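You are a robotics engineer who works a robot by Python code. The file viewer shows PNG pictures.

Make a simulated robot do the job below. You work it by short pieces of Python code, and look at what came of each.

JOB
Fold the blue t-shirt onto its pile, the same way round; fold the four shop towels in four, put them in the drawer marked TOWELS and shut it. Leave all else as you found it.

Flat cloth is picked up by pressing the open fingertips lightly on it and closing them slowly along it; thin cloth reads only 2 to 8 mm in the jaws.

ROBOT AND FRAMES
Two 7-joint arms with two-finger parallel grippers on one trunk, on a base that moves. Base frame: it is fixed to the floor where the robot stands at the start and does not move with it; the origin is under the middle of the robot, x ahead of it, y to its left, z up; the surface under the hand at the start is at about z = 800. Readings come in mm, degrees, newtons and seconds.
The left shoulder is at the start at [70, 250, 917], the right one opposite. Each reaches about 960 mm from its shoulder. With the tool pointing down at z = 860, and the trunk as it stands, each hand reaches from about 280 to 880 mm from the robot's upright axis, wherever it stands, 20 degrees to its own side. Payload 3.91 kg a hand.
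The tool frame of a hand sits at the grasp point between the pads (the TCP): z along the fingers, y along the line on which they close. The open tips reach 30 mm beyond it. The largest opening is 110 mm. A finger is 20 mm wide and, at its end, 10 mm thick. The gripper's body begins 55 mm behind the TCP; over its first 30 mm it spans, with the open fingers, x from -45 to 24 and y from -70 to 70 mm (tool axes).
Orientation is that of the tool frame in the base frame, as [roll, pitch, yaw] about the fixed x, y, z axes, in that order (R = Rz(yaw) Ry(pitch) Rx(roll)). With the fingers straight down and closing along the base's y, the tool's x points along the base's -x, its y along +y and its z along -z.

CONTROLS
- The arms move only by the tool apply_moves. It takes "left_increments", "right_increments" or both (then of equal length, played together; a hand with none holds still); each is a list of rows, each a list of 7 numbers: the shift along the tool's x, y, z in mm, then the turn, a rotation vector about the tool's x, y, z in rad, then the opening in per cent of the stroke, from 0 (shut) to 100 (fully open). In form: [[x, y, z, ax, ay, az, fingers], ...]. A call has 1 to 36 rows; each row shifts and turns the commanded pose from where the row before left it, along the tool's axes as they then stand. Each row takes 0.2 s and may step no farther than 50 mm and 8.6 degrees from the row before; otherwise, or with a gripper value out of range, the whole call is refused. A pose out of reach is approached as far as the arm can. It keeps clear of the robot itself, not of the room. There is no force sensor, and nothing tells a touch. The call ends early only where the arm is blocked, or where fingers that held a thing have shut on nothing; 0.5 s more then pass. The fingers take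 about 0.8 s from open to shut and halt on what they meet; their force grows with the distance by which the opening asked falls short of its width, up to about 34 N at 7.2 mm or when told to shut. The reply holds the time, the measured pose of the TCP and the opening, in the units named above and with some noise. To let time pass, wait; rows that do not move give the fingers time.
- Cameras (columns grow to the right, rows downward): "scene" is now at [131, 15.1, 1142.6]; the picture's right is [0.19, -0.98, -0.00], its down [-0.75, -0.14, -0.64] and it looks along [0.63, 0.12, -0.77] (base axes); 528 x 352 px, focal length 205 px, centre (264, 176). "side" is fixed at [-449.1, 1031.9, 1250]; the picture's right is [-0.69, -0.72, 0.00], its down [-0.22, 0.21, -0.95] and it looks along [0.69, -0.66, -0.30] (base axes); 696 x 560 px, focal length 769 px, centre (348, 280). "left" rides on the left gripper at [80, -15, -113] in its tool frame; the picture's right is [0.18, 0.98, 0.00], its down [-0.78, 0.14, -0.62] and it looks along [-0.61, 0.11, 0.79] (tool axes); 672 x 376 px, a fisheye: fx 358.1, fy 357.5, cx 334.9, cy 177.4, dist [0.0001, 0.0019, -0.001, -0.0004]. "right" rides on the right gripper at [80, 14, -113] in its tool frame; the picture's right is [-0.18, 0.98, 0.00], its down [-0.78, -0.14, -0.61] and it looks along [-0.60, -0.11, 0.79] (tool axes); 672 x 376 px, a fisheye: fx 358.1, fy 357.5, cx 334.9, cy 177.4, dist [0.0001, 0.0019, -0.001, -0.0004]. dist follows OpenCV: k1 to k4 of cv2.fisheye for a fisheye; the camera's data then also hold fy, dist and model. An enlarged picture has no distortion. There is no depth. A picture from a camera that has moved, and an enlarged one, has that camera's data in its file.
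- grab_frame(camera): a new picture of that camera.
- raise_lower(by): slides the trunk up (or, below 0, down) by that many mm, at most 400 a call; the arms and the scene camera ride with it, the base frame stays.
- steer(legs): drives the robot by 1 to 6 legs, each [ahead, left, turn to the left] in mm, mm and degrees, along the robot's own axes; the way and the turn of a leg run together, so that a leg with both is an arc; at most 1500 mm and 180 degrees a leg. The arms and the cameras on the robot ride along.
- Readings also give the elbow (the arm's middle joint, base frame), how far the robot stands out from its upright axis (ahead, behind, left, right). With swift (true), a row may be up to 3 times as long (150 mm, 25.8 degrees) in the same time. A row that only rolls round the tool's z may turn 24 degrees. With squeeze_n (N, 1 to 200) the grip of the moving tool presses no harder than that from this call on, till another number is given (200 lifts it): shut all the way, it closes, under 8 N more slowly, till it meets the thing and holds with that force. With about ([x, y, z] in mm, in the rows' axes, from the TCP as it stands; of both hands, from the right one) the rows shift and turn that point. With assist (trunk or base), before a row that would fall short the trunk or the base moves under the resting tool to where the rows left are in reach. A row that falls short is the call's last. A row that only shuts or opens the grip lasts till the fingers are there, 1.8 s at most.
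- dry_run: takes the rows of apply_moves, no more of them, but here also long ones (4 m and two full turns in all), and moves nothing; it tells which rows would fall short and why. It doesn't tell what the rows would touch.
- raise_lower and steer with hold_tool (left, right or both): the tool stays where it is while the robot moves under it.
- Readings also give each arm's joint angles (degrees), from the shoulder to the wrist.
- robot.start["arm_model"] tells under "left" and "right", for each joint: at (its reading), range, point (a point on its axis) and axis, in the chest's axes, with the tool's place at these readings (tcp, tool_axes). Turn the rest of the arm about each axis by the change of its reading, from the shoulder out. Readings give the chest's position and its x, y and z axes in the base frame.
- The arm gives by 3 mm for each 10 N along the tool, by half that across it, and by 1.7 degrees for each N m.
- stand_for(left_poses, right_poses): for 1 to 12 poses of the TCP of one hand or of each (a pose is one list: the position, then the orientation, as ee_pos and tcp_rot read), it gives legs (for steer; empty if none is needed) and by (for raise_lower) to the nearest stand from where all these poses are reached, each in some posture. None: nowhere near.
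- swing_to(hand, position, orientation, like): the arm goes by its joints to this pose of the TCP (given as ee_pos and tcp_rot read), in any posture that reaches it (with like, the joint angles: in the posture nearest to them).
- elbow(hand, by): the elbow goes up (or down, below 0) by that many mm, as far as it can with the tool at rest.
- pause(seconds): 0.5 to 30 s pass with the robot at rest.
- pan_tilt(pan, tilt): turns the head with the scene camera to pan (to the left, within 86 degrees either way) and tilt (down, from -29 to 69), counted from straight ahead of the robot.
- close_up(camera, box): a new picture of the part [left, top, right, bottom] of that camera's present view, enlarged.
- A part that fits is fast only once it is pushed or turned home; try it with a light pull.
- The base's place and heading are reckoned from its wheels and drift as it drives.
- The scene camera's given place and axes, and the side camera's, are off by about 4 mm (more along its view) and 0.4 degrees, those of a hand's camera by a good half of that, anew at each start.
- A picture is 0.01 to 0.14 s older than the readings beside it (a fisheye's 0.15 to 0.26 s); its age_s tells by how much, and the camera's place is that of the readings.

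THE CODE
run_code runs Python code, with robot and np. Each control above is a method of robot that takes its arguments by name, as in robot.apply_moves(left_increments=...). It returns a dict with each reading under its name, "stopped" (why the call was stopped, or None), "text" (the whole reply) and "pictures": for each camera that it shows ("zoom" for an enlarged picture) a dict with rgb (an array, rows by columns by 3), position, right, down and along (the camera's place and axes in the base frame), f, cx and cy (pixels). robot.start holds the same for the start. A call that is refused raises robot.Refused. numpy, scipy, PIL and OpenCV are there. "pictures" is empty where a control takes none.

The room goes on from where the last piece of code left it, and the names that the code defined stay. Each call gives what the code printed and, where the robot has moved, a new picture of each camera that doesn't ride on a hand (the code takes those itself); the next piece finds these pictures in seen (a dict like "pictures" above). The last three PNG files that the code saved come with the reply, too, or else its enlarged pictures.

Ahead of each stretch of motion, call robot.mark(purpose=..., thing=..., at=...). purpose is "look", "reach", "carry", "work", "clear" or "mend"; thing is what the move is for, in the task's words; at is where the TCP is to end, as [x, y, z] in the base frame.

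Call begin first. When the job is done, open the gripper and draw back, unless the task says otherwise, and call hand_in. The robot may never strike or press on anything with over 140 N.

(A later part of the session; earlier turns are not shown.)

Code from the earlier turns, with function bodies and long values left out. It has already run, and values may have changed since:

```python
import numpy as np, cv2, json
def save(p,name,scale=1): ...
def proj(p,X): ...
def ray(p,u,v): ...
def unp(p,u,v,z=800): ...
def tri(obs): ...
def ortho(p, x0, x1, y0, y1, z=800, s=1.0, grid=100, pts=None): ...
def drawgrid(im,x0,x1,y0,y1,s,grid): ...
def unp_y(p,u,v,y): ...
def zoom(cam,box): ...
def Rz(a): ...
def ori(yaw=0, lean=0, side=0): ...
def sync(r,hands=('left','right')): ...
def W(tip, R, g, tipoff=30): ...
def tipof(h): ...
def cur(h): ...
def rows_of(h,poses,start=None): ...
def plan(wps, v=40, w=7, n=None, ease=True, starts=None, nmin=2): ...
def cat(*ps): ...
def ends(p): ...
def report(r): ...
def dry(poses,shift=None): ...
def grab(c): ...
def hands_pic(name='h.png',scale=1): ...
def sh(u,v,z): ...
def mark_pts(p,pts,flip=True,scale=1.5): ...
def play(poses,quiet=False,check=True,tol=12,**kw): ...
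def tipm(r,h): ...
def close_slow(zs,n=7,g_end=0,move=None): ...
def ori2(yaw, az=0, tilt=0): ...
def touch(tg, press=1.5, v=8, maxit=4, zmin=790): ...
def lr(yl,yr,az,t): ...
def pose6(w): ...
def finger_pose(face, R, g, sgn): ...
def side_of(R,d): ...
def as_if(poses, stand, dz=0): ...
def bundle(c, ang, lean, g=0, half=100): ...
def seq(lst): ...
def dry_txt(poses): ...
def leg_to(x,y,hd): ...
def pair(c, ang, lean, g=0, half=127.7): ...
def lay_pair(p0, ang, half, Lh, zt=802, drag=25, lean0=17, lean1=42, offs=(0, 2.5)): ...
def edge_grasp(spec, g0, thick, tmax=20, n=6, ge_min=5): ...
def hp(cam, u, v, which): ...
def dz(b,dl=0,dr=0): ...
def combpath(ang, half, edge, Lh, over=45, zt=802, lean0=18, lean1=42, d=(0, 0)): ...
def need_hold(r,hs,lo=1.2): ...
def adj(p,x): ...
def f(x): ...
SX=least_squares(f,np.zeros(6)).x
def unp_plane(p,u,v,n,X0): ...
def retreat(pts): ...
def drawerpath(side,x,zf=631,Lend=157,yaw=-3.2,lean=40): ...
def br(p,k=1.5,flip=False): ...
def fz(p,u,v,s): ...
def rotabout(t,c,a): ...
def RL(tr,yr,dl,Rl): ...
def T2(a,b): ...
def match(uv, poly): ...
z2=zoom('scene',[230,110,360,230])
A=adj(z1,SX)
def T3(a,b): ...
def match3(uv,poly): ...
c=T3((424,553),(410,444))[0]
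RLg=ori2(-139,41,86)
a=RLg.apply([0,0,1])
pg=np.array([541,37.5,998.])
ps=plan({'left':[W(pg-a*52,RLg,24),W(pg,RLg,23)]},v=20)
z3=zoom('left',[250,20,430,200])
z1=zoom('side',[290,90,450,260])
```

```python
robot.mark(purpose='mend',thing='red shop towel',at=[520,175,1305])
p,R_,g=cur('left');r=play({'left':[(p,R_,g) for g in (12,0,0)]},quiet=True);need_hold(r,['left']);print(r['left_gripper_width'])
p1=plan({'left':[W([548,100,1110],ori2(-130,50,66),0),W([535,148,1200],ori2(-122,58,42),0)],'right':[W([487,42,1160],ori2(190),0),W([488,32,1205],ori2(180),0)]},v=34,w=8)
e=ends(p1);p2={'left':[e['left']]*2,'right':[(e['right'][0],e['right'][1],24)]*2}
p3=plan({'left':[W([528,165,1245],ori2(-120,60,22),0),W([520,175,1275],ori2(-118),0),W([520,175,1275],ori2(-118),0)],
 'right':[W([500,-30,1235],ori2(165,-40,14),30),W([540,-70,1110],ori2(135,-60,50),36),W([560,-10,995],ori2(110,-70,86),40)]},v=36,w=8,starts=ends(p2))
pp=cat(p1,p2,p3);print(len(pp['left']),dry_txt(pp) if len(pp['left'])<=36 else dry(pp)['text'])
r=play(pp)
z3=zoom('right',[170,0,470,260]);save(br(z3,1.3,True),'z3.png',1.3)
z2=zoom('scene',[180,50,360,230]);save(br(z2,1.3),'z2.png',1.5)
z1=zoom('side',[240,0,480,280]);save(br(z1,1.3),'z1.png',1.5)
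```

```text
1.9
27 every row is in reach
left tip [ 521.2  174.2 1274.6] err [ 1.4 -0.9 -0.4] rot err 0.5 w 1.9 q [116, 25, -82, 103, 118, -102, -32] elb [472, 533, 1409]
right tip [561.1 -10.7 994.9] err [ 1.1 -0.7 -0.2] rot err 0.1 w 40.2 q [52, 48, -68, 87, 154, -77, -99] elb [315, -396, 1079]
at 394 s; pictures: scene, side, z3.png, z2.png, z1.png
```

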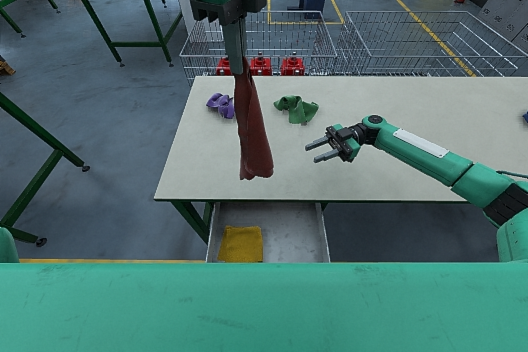

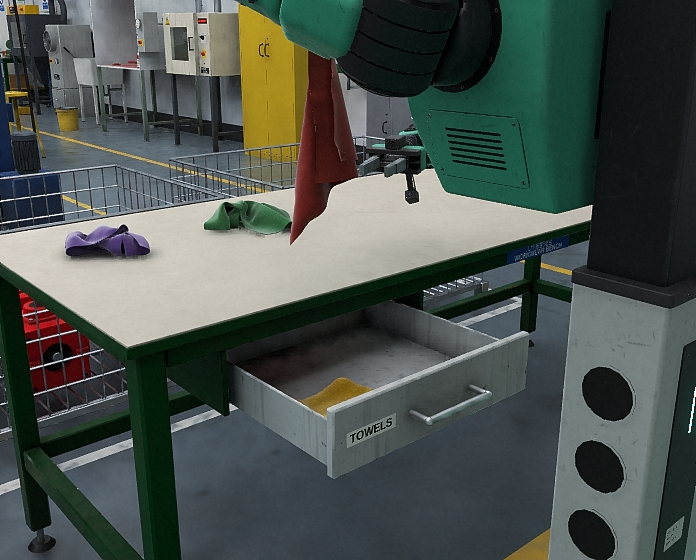

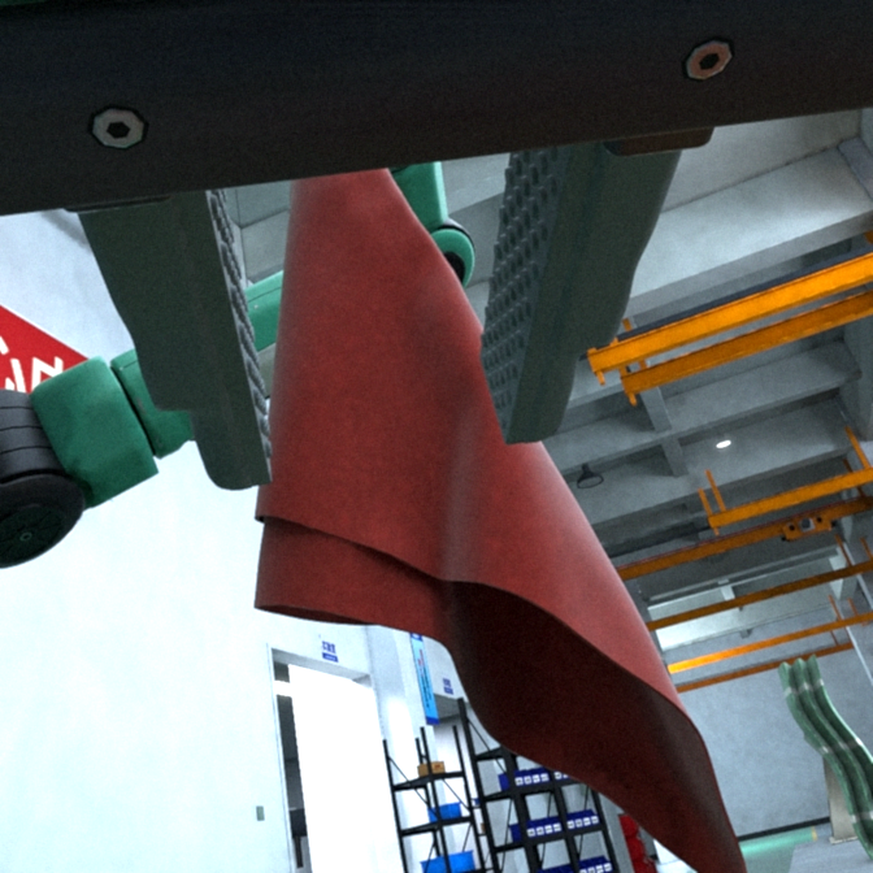

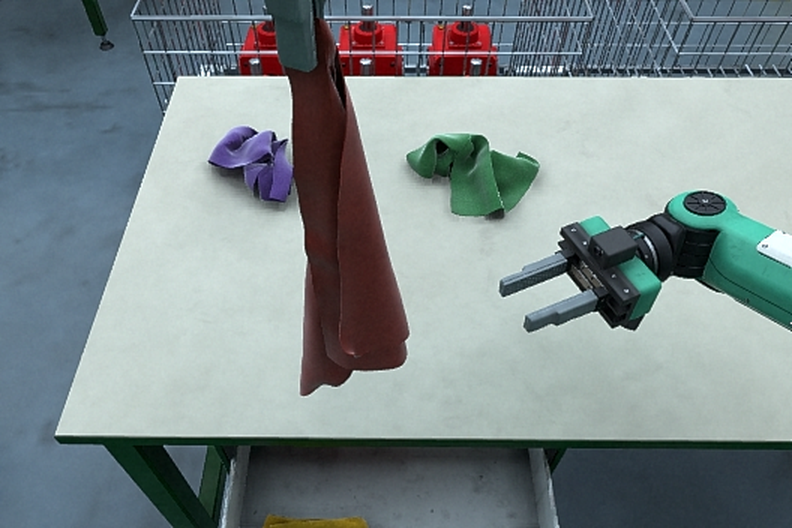

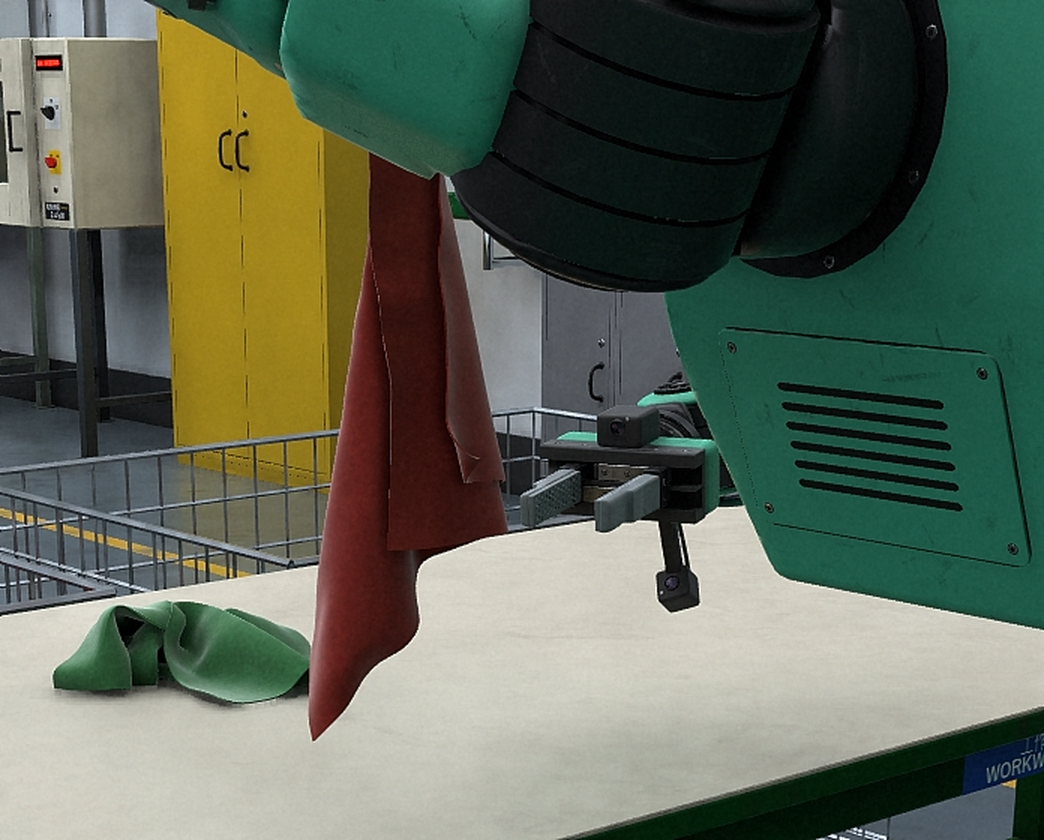

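```python
z2=zoom('scene',[230,140,290,190]);save(br(z2,1.6),'z2.png',1.5)
z1=zoom('side',[310,130,380,200]);save(br(z1,1.6),'z1.png',1.3)
L=grab('left');save(br(L,1.3,True),'h.png',1.5)
```

```text
at 397 s; pictures: z2.png, z1.png, h.png
```

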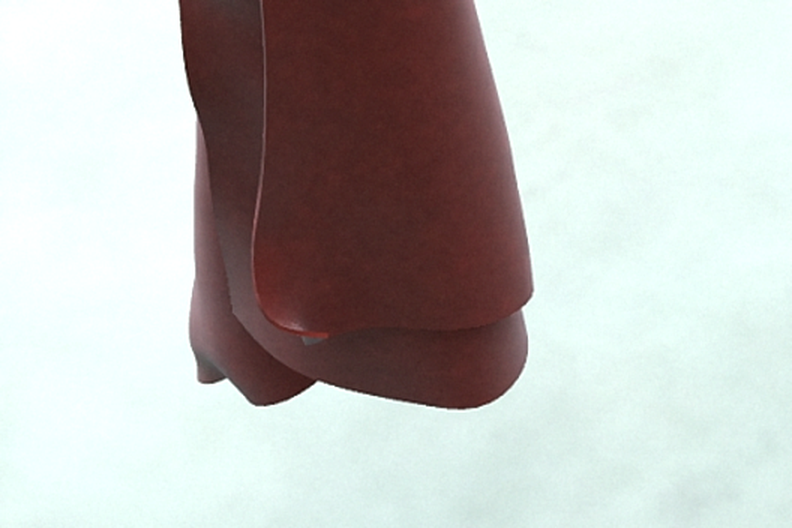

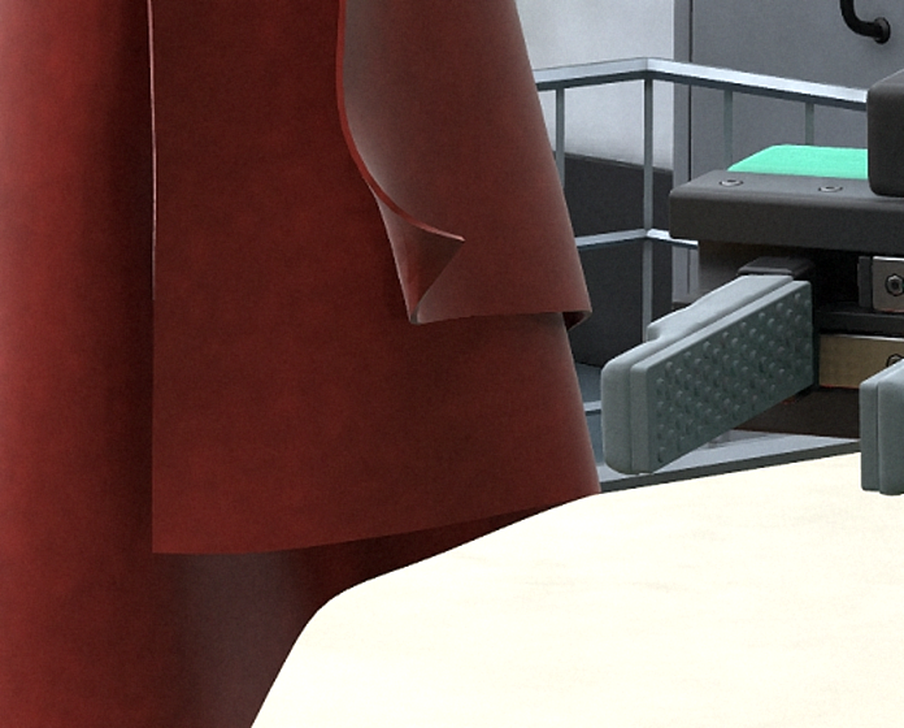

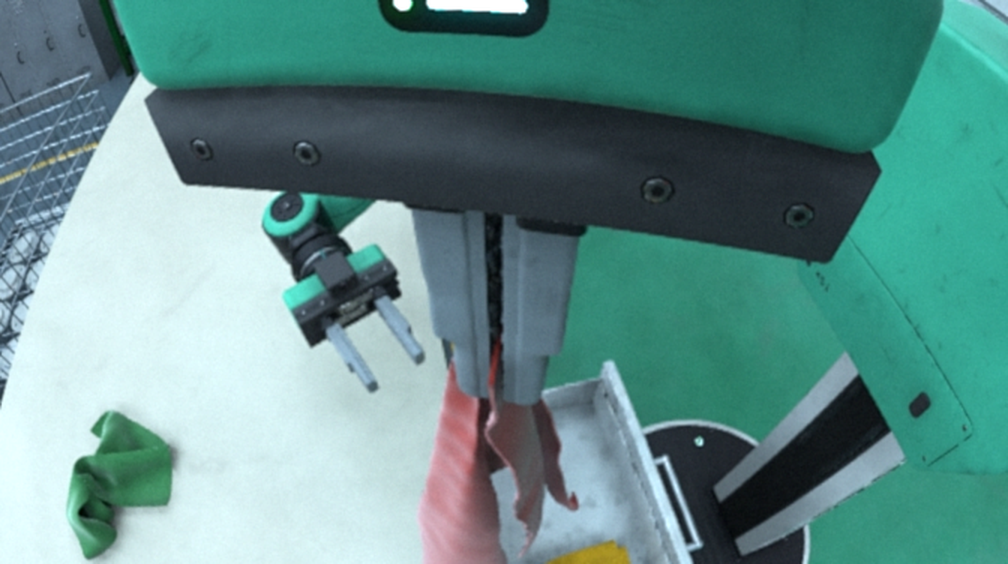

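```python
A=adj(z1,SX)
def T4(a,b): 
    X,e=tri([(z2,a[0]/1.5,a[1]/1.5),(A,b[0]/1.3,b[1]/1.3)]);return np.round(X,1),round(e[0],1)
def match4(uv,poly):
    P=np.array(poly,float);best=None
    for i in range(len(P)-1):
        for t in np.linspace(0,1,20):
            q=P[i]*(1-t)+P[i+1]*t;X,e=T4(uv,q)
            if best is None or e<best[1]: best=(X,e)
    return best
print('tip',T4((328,335),(464,239)),'curl low',T4((308,345),(415,322)),'edge',T4((252,270),(345,130)))
print('mid',match4((400,326),[(415,322),(500,313),(590,312)]),match4((480,326),[(415,322),(500,313),(590,312)]))
print('BL',T4((232,308),(153,552)),match4((320,382),[(153,552),(250,552),(400,528),(598,492)]))
```

```text
tip (array([ 459.3,  156. , 1055.2]), 1.7) curl low (array([ 465.5,  160.9, 1042.2]), 1.9) edge (array([ 466.9,  172.7, 1072.5]), 0.7)
mid (array([ 474.1,  140. , 1038.8]), 0.1) (array([ 474.5,  120.9, 1037.1]), 0.1)
BL (array([ 504.9,  181.7, 1003.6]), 2.1) (array([ 481.7,  160.7, 1005. ]), 0.1)
at 397 s; pictures: none, as the robot has not moved
```

```python
RRg=ori2(90,-90,86)
ps=plan({'left':[W([520,175,1275],ori2(-30),0),W([520,175,1275],ori2(58),0)],'right':[W([570,20,1030],ori2(100,-80,86),40),W([576,85,1056],RRg,40)]},v=30,w=8)
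robot.mark(purpose='mend',thing='red shop towel',at=[576,55,1058])
r=play(ps)
z3=zoom('right',[220,0,460,220]);save(br(z3,1.3,True),'z3.png',1.3)
z2=zoom('scene',[210,110,310,190]);save(br(z2,1.4),'z2.png',1.5)
z1=zoom('side',[260,90,390,230]);save(br(z1,1.4),'z1.png',1.5)
```

```text
left tip [ 521.2  174.4 1274.1] err [ 1.3 -0.6 -0.9] rot err 0.3 w 1.9 q [140, 22, -112, 103, 135, -82, 129] elb [384, 520, 1533]
right tip [ 577.7   84.8 1056.9] err [ 1.7 -0.2  0.9] rot err 0.2 w 40.2 q [46, 46, -57, 105, 140, -45, -78] elb [304, -386, 1051]
at 404 s; pictures: scene, side, z3.png, z2.png, z1.png
```

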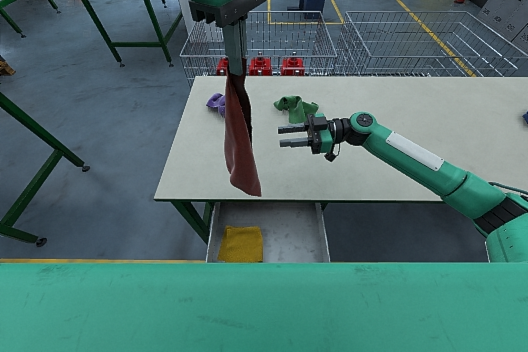

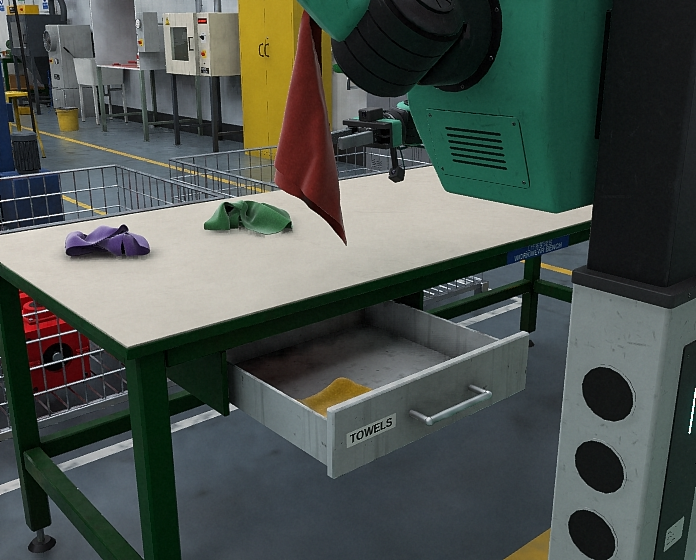

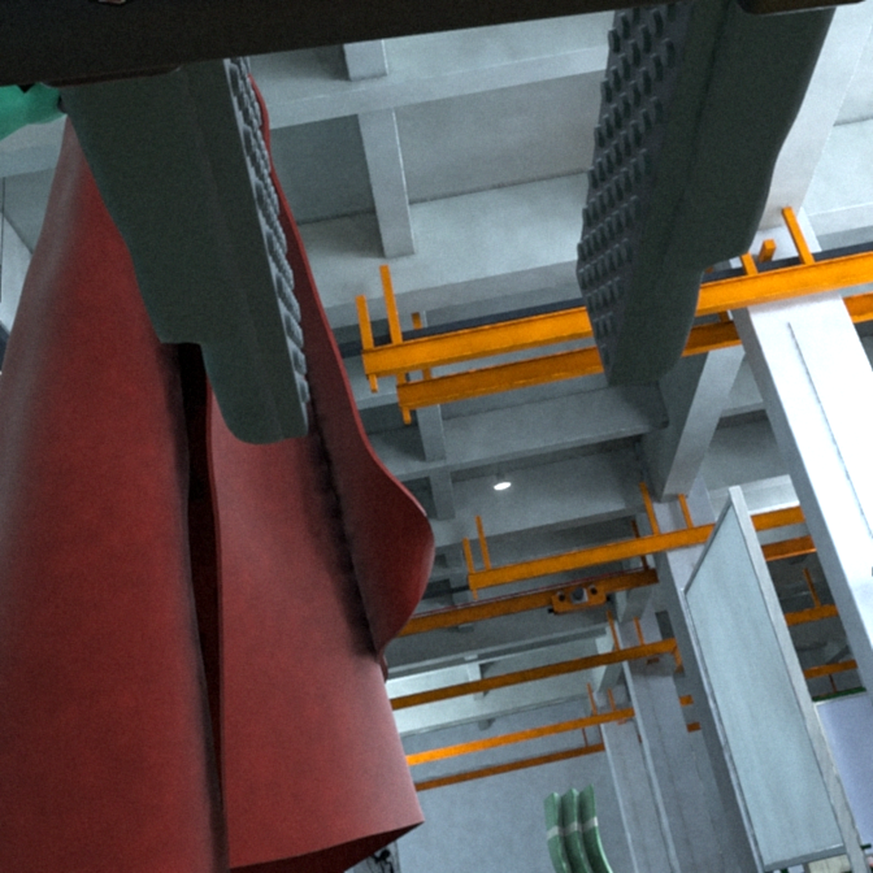

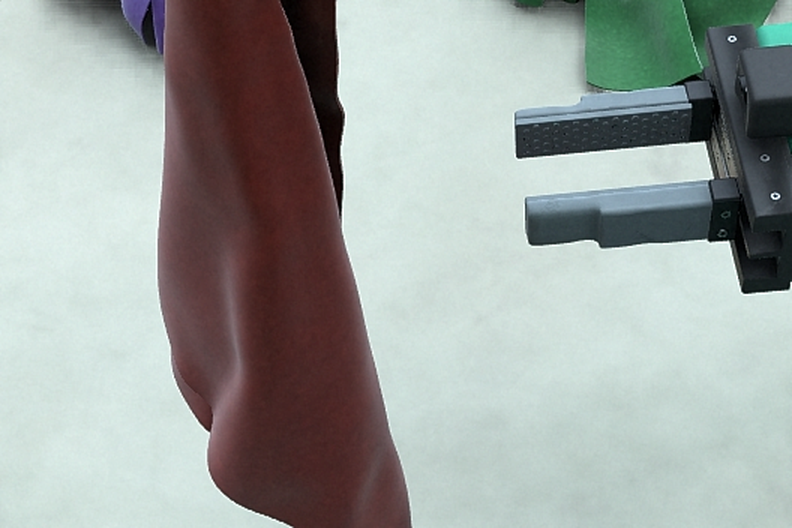

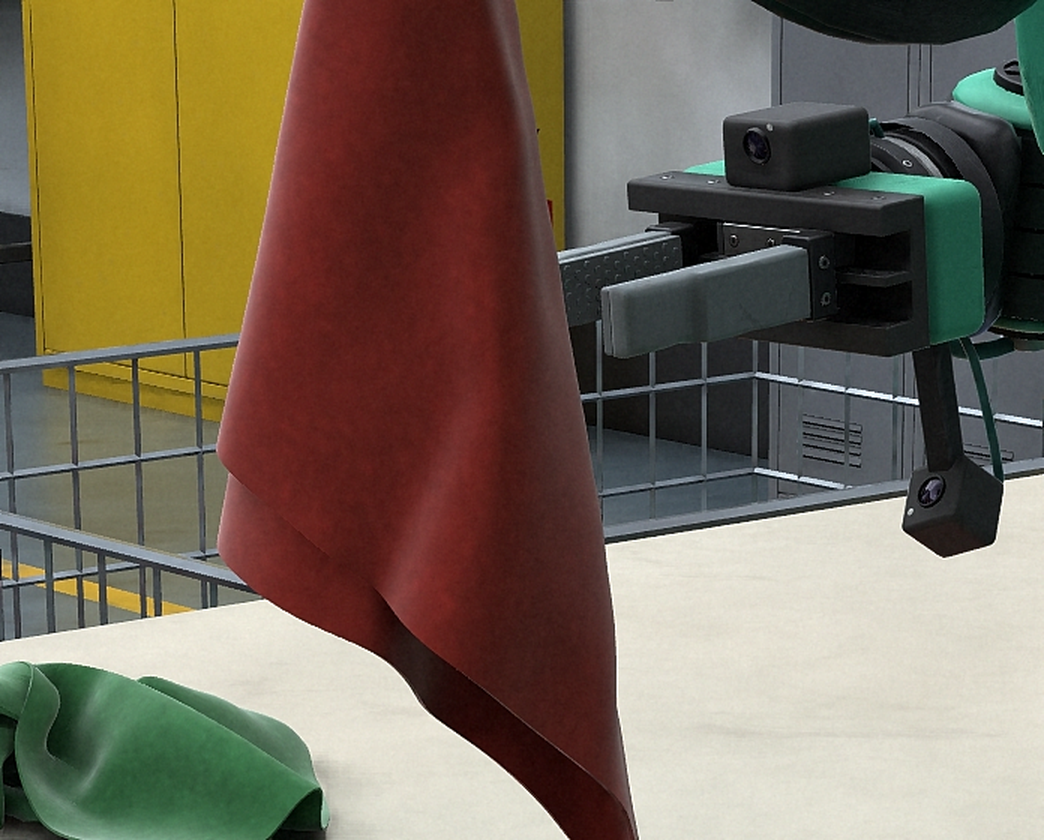

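```python
def matchg(pa,pb,poly,s):
    P=np.array(poly,float);best=None
    for i in range(len(P)-1):
        for t in np.linspace(0,1,25):
            q=P[i]*(1-t)+P[i+1]*t;X,e=tri([pa,(pb,q[0]/s,q[1]/s)])
            if best is None or e[0]<best[1]: best=(np.round(X,1),round(e[0],1),np.round(q))
    return best
poly=[(335,0),(338,90),(344,115),(343,170),(341,230),(341,280)]
for uv in [(300,260),(345,380),(372,455),(420,505),(435,545),(383,655)]: print(uv,matchg(fz(z3,*uv,1.3),z2,poly,1.5))
print([np.round(unp(*fz(z3,383,655,1.3),z)) for z in (1035,1040,1045)])
print('BL edge',[np.round(unp(*fz(z3,218,600,1.3),z)) for z in (1040,1050,1060)])
```

```text
(300, 260) (array([ 554.3,  156.8, 1118.7]), 0.0, array([340., 100.]))
(345, 380) (array([ 560.4,  157.1, 1088.5]), 0.2, array([343., 149.]))
(372, 455) (array([ 563.8,  158.1, 1072.1]), 0.2, array([343., 173.]))
(420, 505) (array([ 571.5,  158.6, 1060.4]), 0.0, array([343., 180.]))
(435, 545) (array([ 573.3,  159.1, 1052.5]), 0.2, array([342., 190.]))
(383, 655) (array([ 560.4,  160.8, 1034.8]), 0.1, array([341., 242.]))
[array([ 560.,  162., 1035.]), array([ 560.,  186., 1040.]), array([ 560.,  210., 1045.])]
BL edge [array([ 536.,  125., 1040.]), array([ 531.,  161., 1050.]), array([ 526.,  197., 1060.])]
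at 404 s; pictures: none, as the robot has not moved
```

```python
pg=np.array([564,183,1051.])
ps=plan({'right':[W([565,135,1054],RRg,32),W(pg,RRg,30)]},v=24)
robot.mark(purpose='mend',thing='red shop towel',at=[float(v) for v in ps['right'][-1][0]])
r=play(ps,quiet=True)
z3=zoom('right',[240,20,440,200]);save(br(z3,1.3,True),'z3a.png',1.0)
p,R_,g=cur('right');r=play({'right':[(p,R_,g) for g in (20,10,0,0)]})
z3=zoom('right',[240,20,440,200]);save(br(z3,1.3,True),'z3.png',1.0)
```

```text
left tip [ 521.5  174.9 1274.6] err [ 1.6 -0.1 -0.4] rot err 0.3 w 1.9 q [140, 22, -112, 103, 135, -82, 129] elb [384, 520, 1532]
right tip [ 565.9  182.9 1051.5] err [ 2.  -0.1  0.4] rot err 0.2 w 2.2 q [49, 37, -65, 106, 132, -34, -73] elb [349, -337, 1037]
at 418 s; pictures: scene, side, z3a.png, z3.png
```

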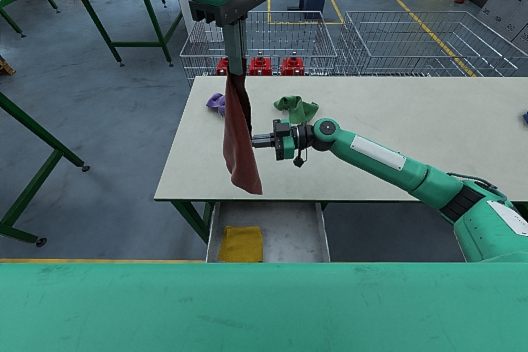

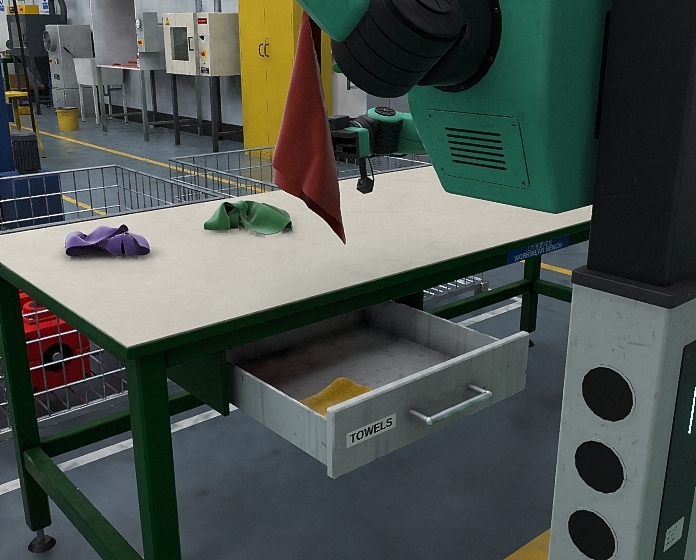

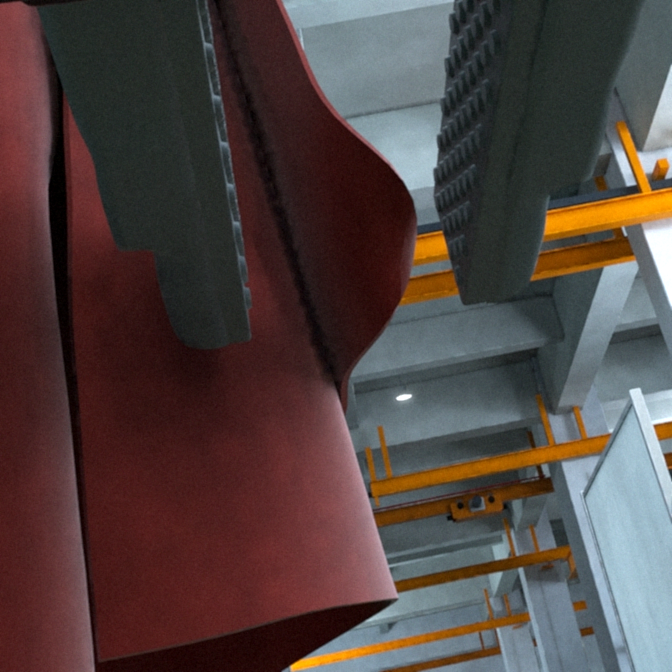

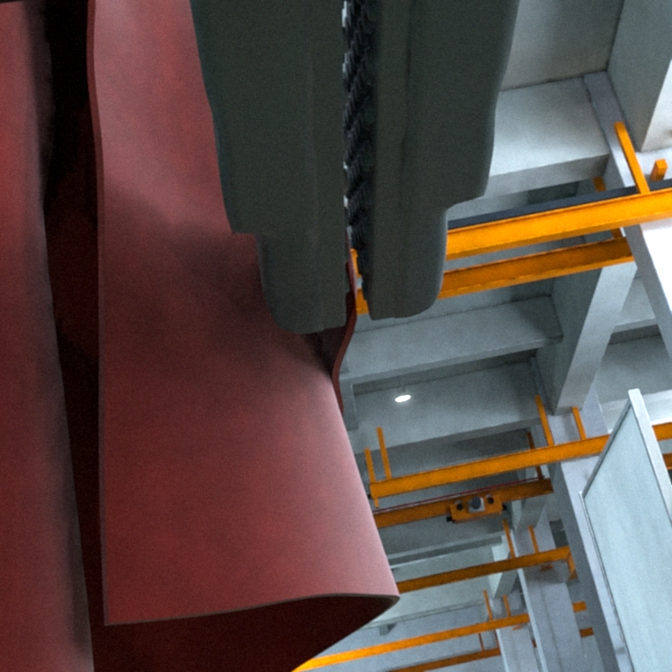

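```python
fin=dz(bundle([452,153,1085],86.8,0,0,129),0,2.5)
ps=plan({'left':[W([515,205,1262],ori2(8),0),W([500,250,1215],ori2(-45),0),W([472,276,1150],ori2(-82),0),fin[0]],
 'right':[W([555,120,1062],ori2(90,-90,70),0),W([520,70,1090],ori2(88,-92,44),0),W([472,38,1105],ori2(87,-93,16),0),fin[1]]},v=34,w=8)
print([round(np.linalg.norm(a[0]+a[1].apply([0,0,30])-b[0]-b[1].apply([0,0,30]))) for a,b in zip(ps['left'],ps['right'])])
robot.mark(purpose='mend',thing='red shop towel',at=[float(v) for v in fin[0][0]])
r=play(ps)
z1=zoom('side',[200,90,480,380]);save(br(z1,1.4),'z1.png',1.5)
L,R=hands_pic('h.png',1.5)
```

```text
[228, 227, 225, 224, 223, 222, 221, 221, 220, 219, 218, 218, 218, 220, 223, 227, 231, 236, 242, 249, 255, 258]
left tip [ 460.5  281.4 1084.8] err [ 1.5 -0.4 -0.2] rot err 0.3 w 1.9 q [109, 44, -100, 132, 103, -84, -4] elb [430, 649, 1342]
right tip [ 446.6   24.1 1087.6] err [ 1.8 -0.   0.1] rot err 0.2 w 2.2 q [105, 38, -94, 130, 102, -86, 1] elb [411, -344, 1329]
at 424 s; pictures: scene, side, z1.png, h.png
```

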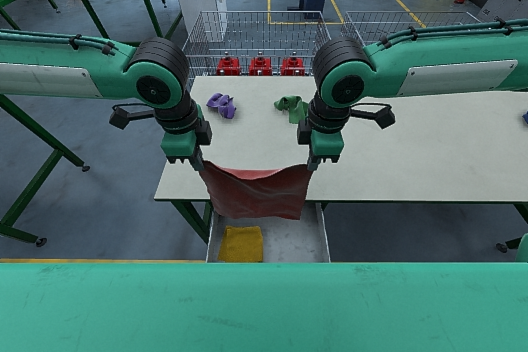

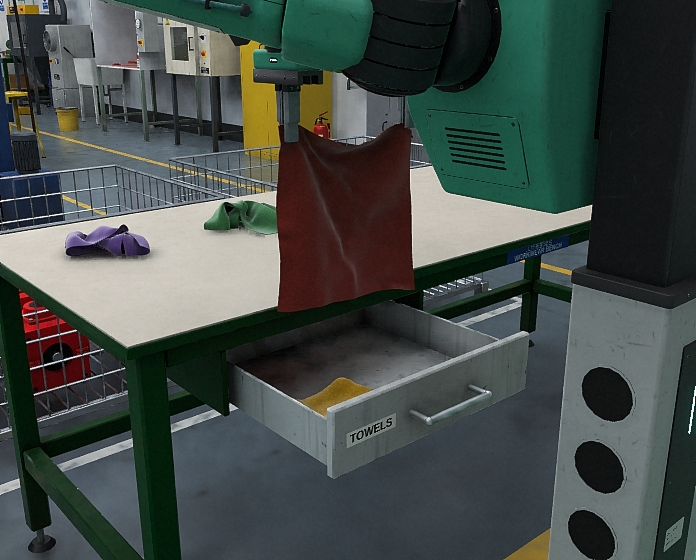

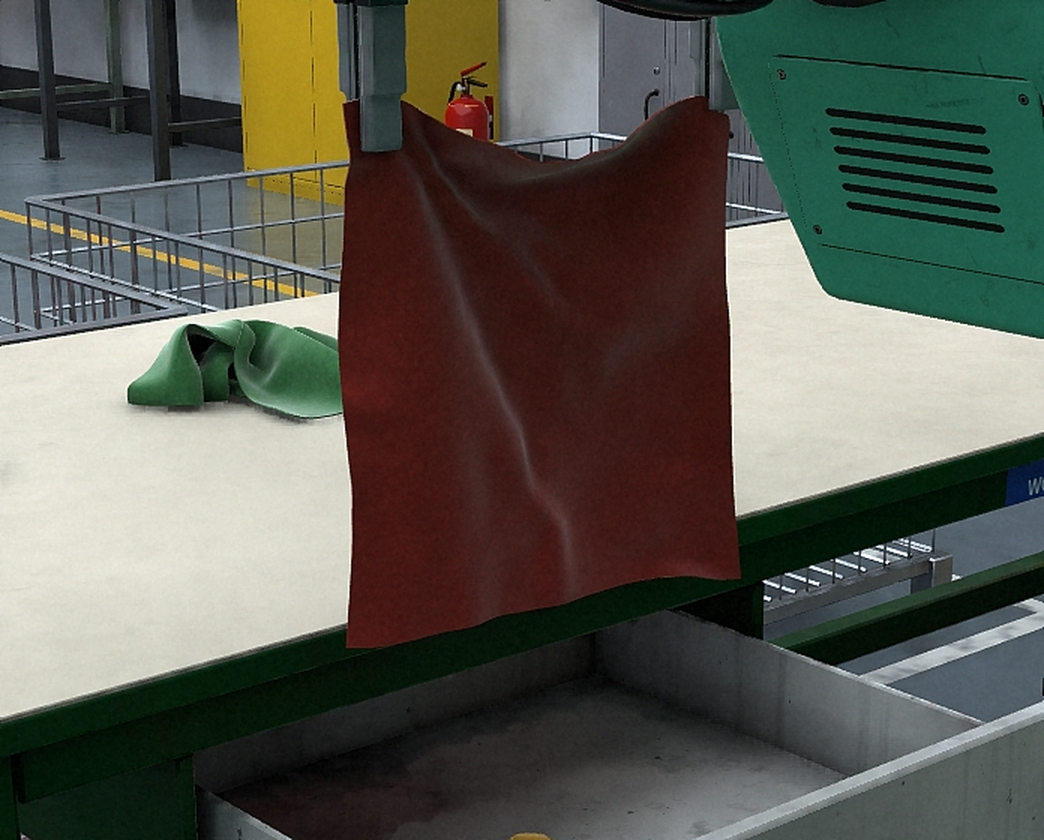

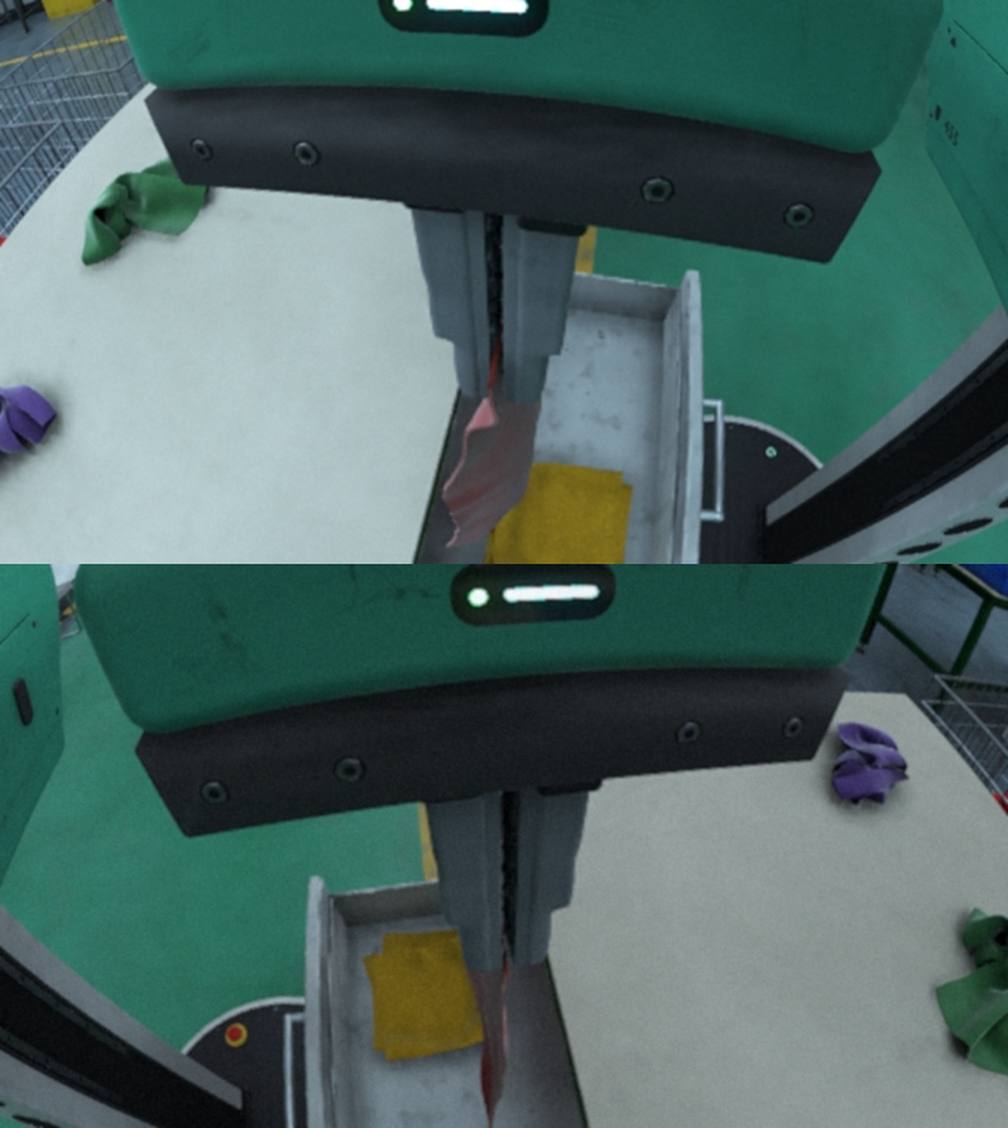

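```python
def BB(s,h,lean,half,g=0,E=(516,150),d=(0,0)):
    u=np.array([np.cos(np.radians(-3.2)),np.sin(np.radians(-3.2)),0])
    return dz(bundle(np.array([E[0],E[1],802.])+u*s+[0,0,h],86.8,lean,g,half),d[0],d[1]+2.5)
ps=plan(seq([BB(-52,222,4,135),BB(25,195,10,135.5),BB(130,176,13,135.5),BB(215,150,10,135.5),BB(250,118,2,135.5)]),v=26)
robot.mark(purpose='work',thing='red shop towel',at=[765,136,950])
r=play(ps)
z1=zoom('side',[150,150,410,330]);save(br(z1,1.2),'z1.png',1.5)
z2=zoom('scene',[180,105,340,215]);save(br(z2,1.2),'z2.png',1.8)
save(ortho(z2,500,780,-50,350,802,2,50),'o.png',1)
```

```text
left tip [774.6 271.  918.9] err [ 1.5 -0.4 -1.1] rot err 0.2 w 1.9 q [89, 22, -105, 66, 96, -77, -47] elb [514, 515, 1233]
right tip [7.592e+02 7.000e-01 9.225e+02] err [ 1.1 -0.2  0. ] rot err 0.2 w 2.2 q [88, 19, -102, 65, 95, -78, -44] elb [482, -231, 1226]
at 429 s; pictures: scene, side, z1.png, z2.png, o.png
```

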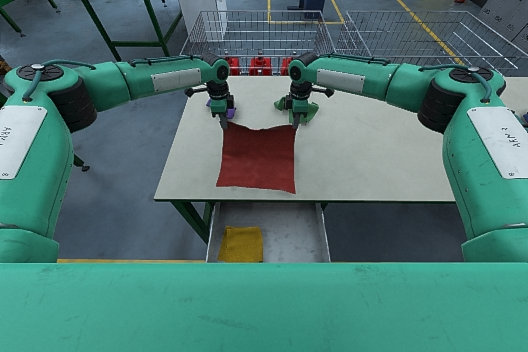

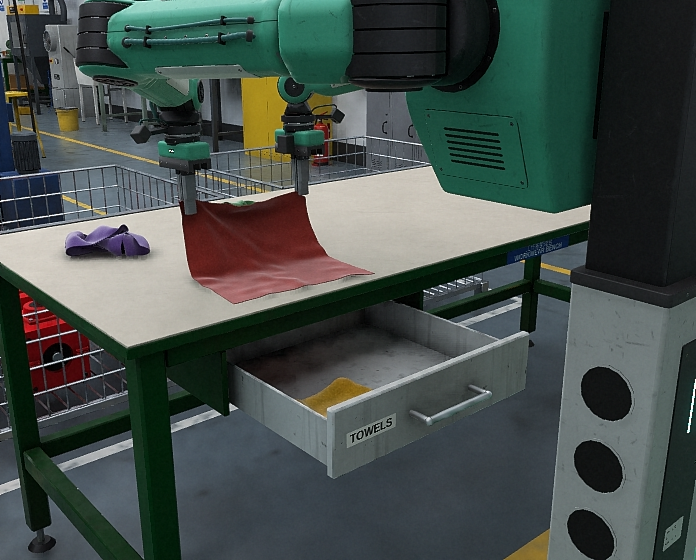

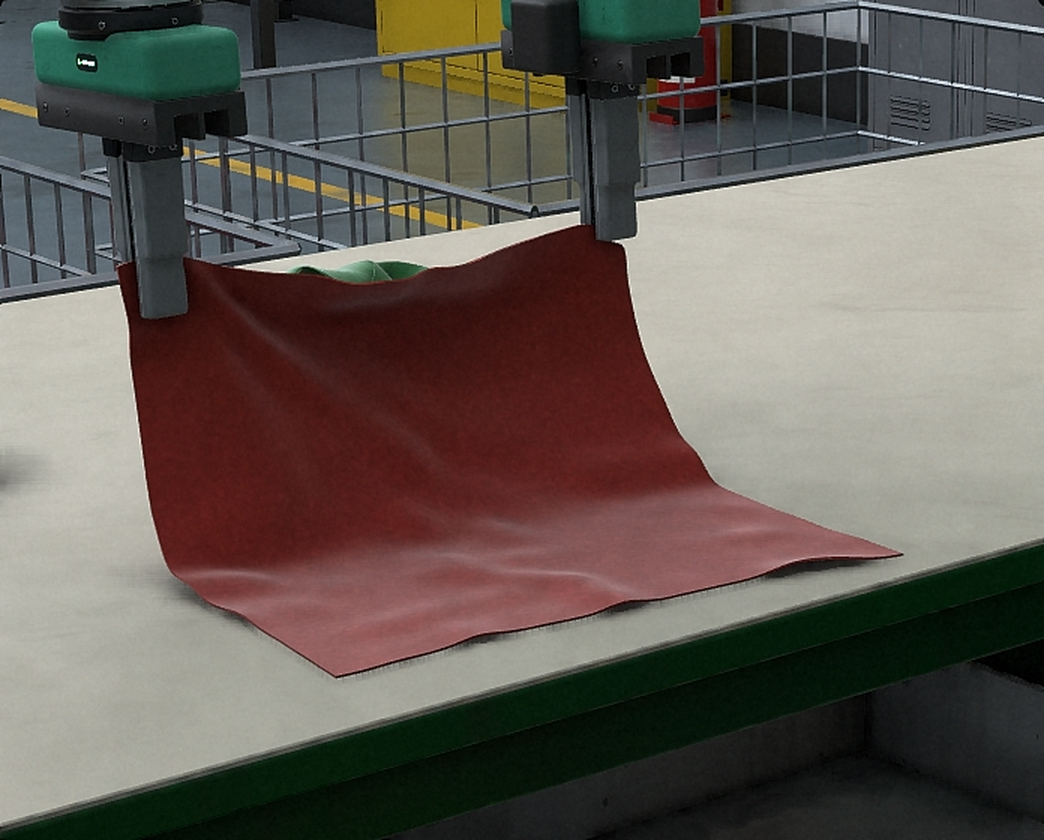

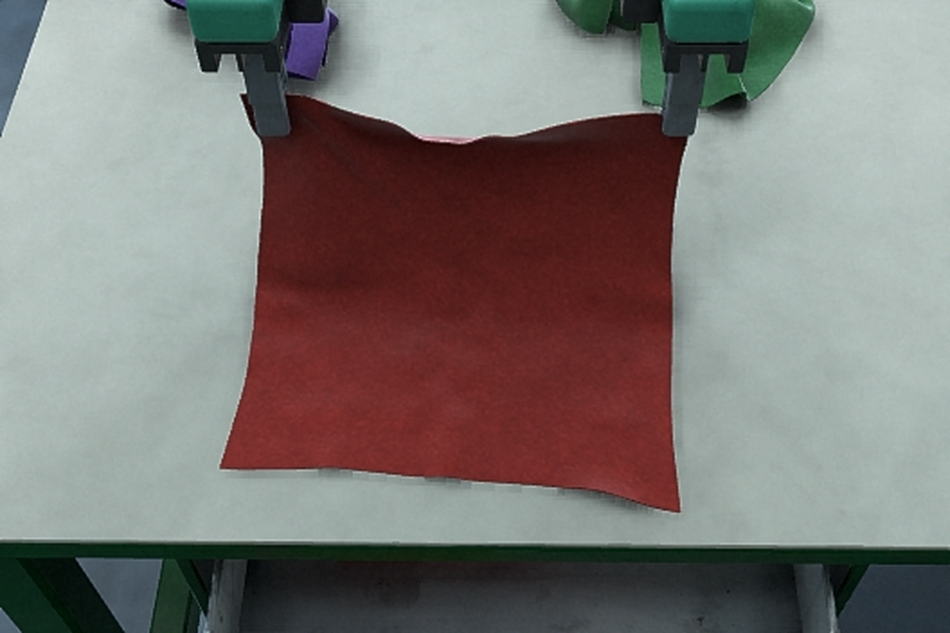

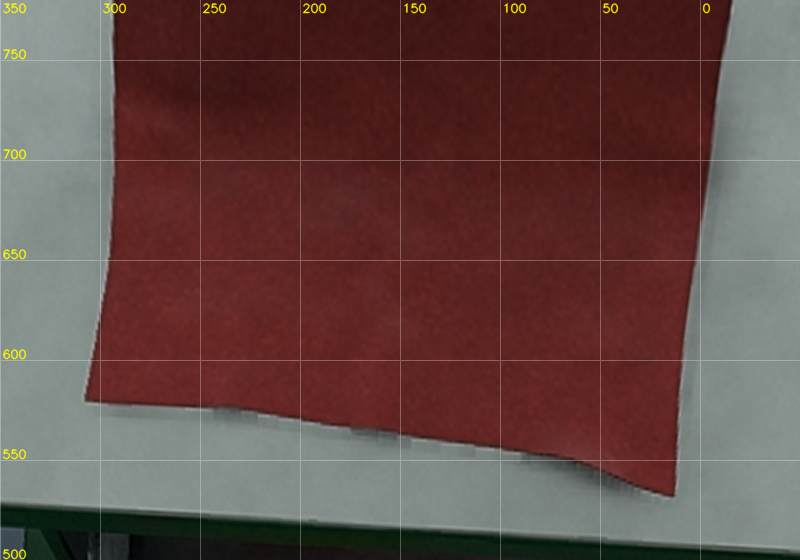

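```python
def PP(l,rr,ang,lean,g=0):
    return W(l,ori2(ang-180,ang-90,lean),g),W(rr,ori2(ang,ang-90,lean),g)
ps=plan(seq([PP([718,280,917],[684,4,928],84,-12),PP([657,286,890],[616,12,898],82,-28),PP([616,290,846],[569,17,850],81,-40)]),v=22)
robot.mark(purpose='work',thing='red shop towel',at=[580,290,833])
r=play(ps)
z1=zoom('side',[150,190,410,330]);save(br(z1,1.2),'z1.png',1.5)
L,R=hands_pic('h.png',1.5)
```

```text
left tip [616.7 290.  845.7] err [ 0.7 -0.1 -0.3] rot err 0.3 w 1.9 q [80, 42, -118, 120, 20, -64, 9] elb [445, 641, 1183]
right tip [570.5  17.1 850. ] err [ 1.4 -0.   0. ] rot err 0.1 w 2.2 q [81, 29, -120, 121, 25, -81, 27] elb [447, -295, 1180]
at 432 s; pictures: scene, side, z1.png, h.png
```

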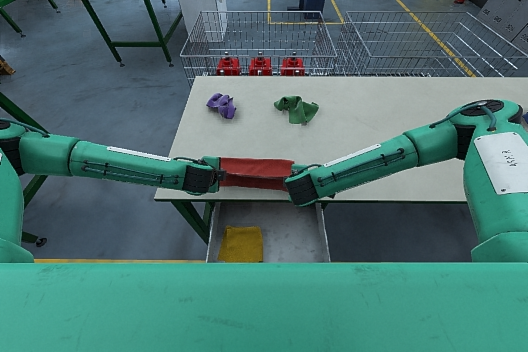

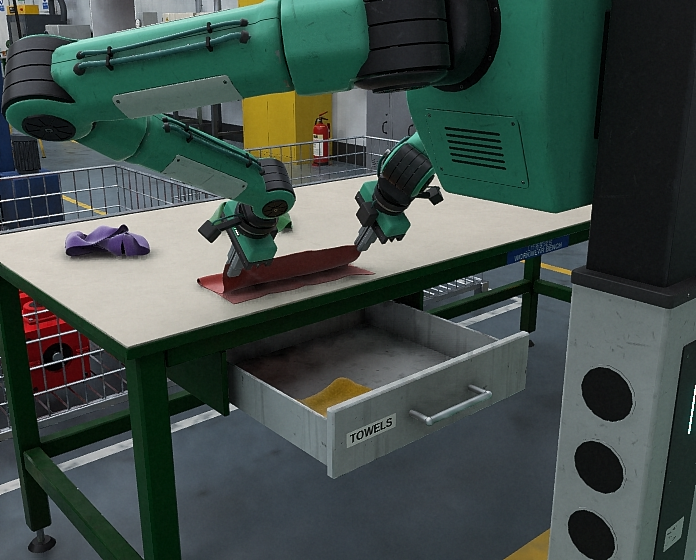

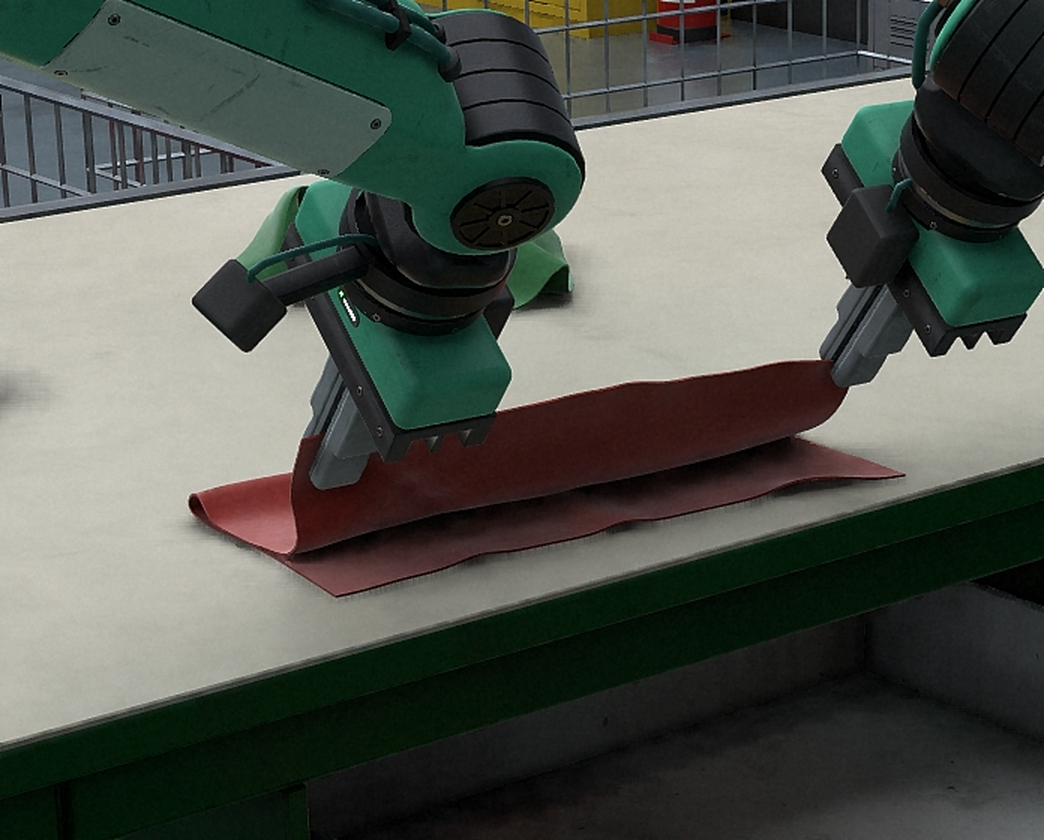

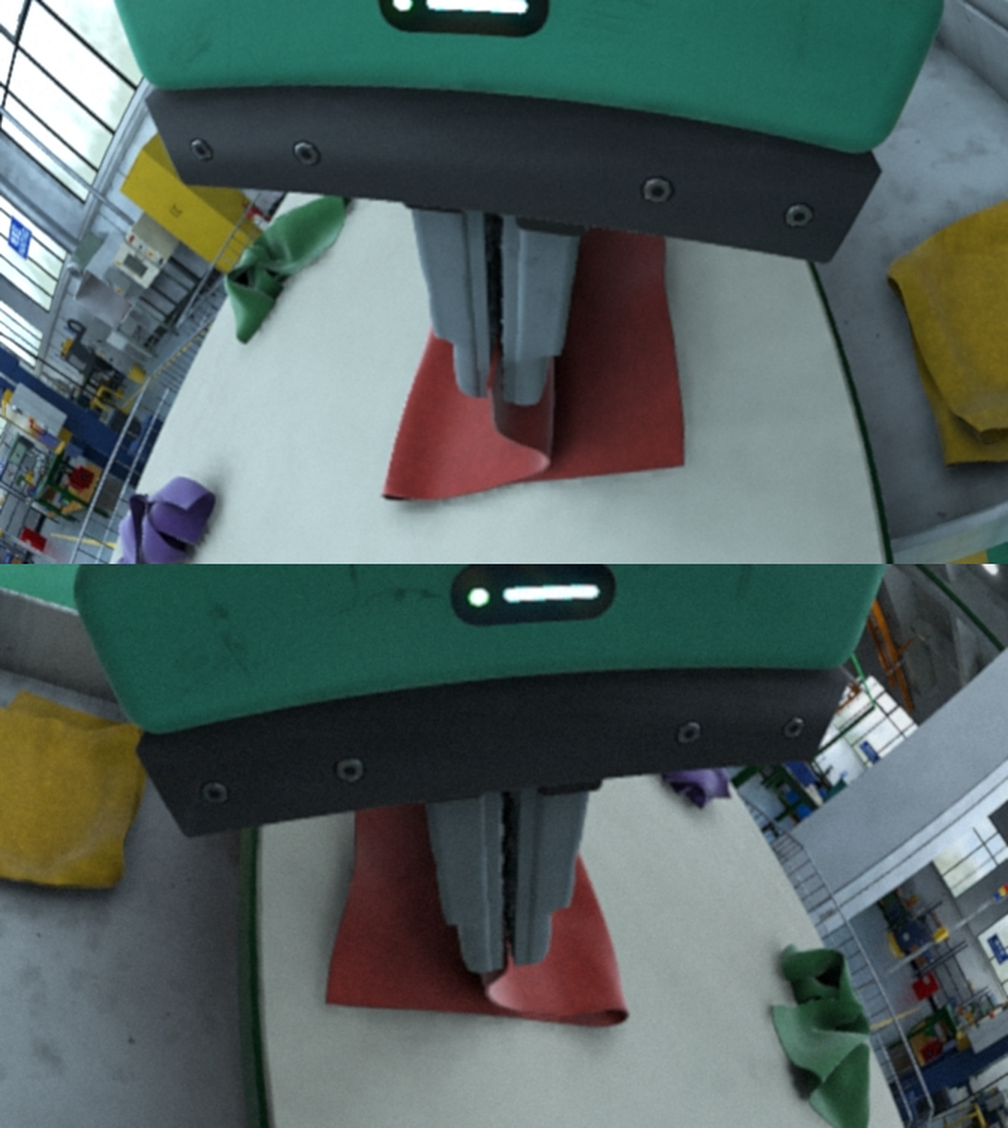

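```python
print(unp(*hp(L,684,465,'L'),801),unp(*hp(L,384,495,'L'),806),unp(*hp(L,672,330,'L'),801))
print(unp(*hp(R,327,1002,'R'),803),unp(*hp(R,627,1018,'R'),808),unp(*hp(R,355,860,'R'),803))
```

```text
[580.62992726 314.20582006 801.        ] [720.34565194 295.04427845 806.        ] [577.38428938 261.6086694  801.        ]
[532.21990708  17.51684478 803.        ] [687.38571933   4.32076415 808.        ] [553.75754371  78.48510495 803.        ]
at 432 s; pictures: none, as the robot has not moved
```

```python
p1=plan(seq([PP([604,294,824],[556,22,827],81,-45),PP([595,297,812],[547,24,814],81,-48)]),v=14)
p2=plan(seq([PP([595,297,816],[547,24,818],81,-48,14)]),n=2,starts=ends(p1))
p3=plan(seq([PP([568,301,826],[522,28,828],81,-46,20),PP([560,302,865],[520,30,868],81,-28,30)]),v=20,starts=ends(p2))
r=play(p1,quiet=True)
robot.mark(purpose='clear',thing='red shop towel',at=[546,304,891])
r=play(cat(p2,p3))
z1=zoom('side',[150,190,410,330]);save(br(z1,1.2),'z1.png',1.5)
L,R=hands_pic('h.png',1.5)
z2=zoom('scene',[190,125,330,215]);save(br(z2,1.2),'z2.png',1.8)
```

```text
left tip [560.3 301.8 863.7] err [ 0.4 -0.3 -1.3] rot err 0.2 w 28.9 q [84, 46, -117, 127, 36, -67, 3] elb [435, 657, 1206]
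right tip [521.5  29.8 868. ] err [ 1.4 -0.2  0. ] rot err 0.1 w 29.2 q [82, 30, -114, 126, 39, -82, 23] elb [445, -302, 1187]
at 436 s; pictures: scene, side, z1.png, h.png, z2.png
```

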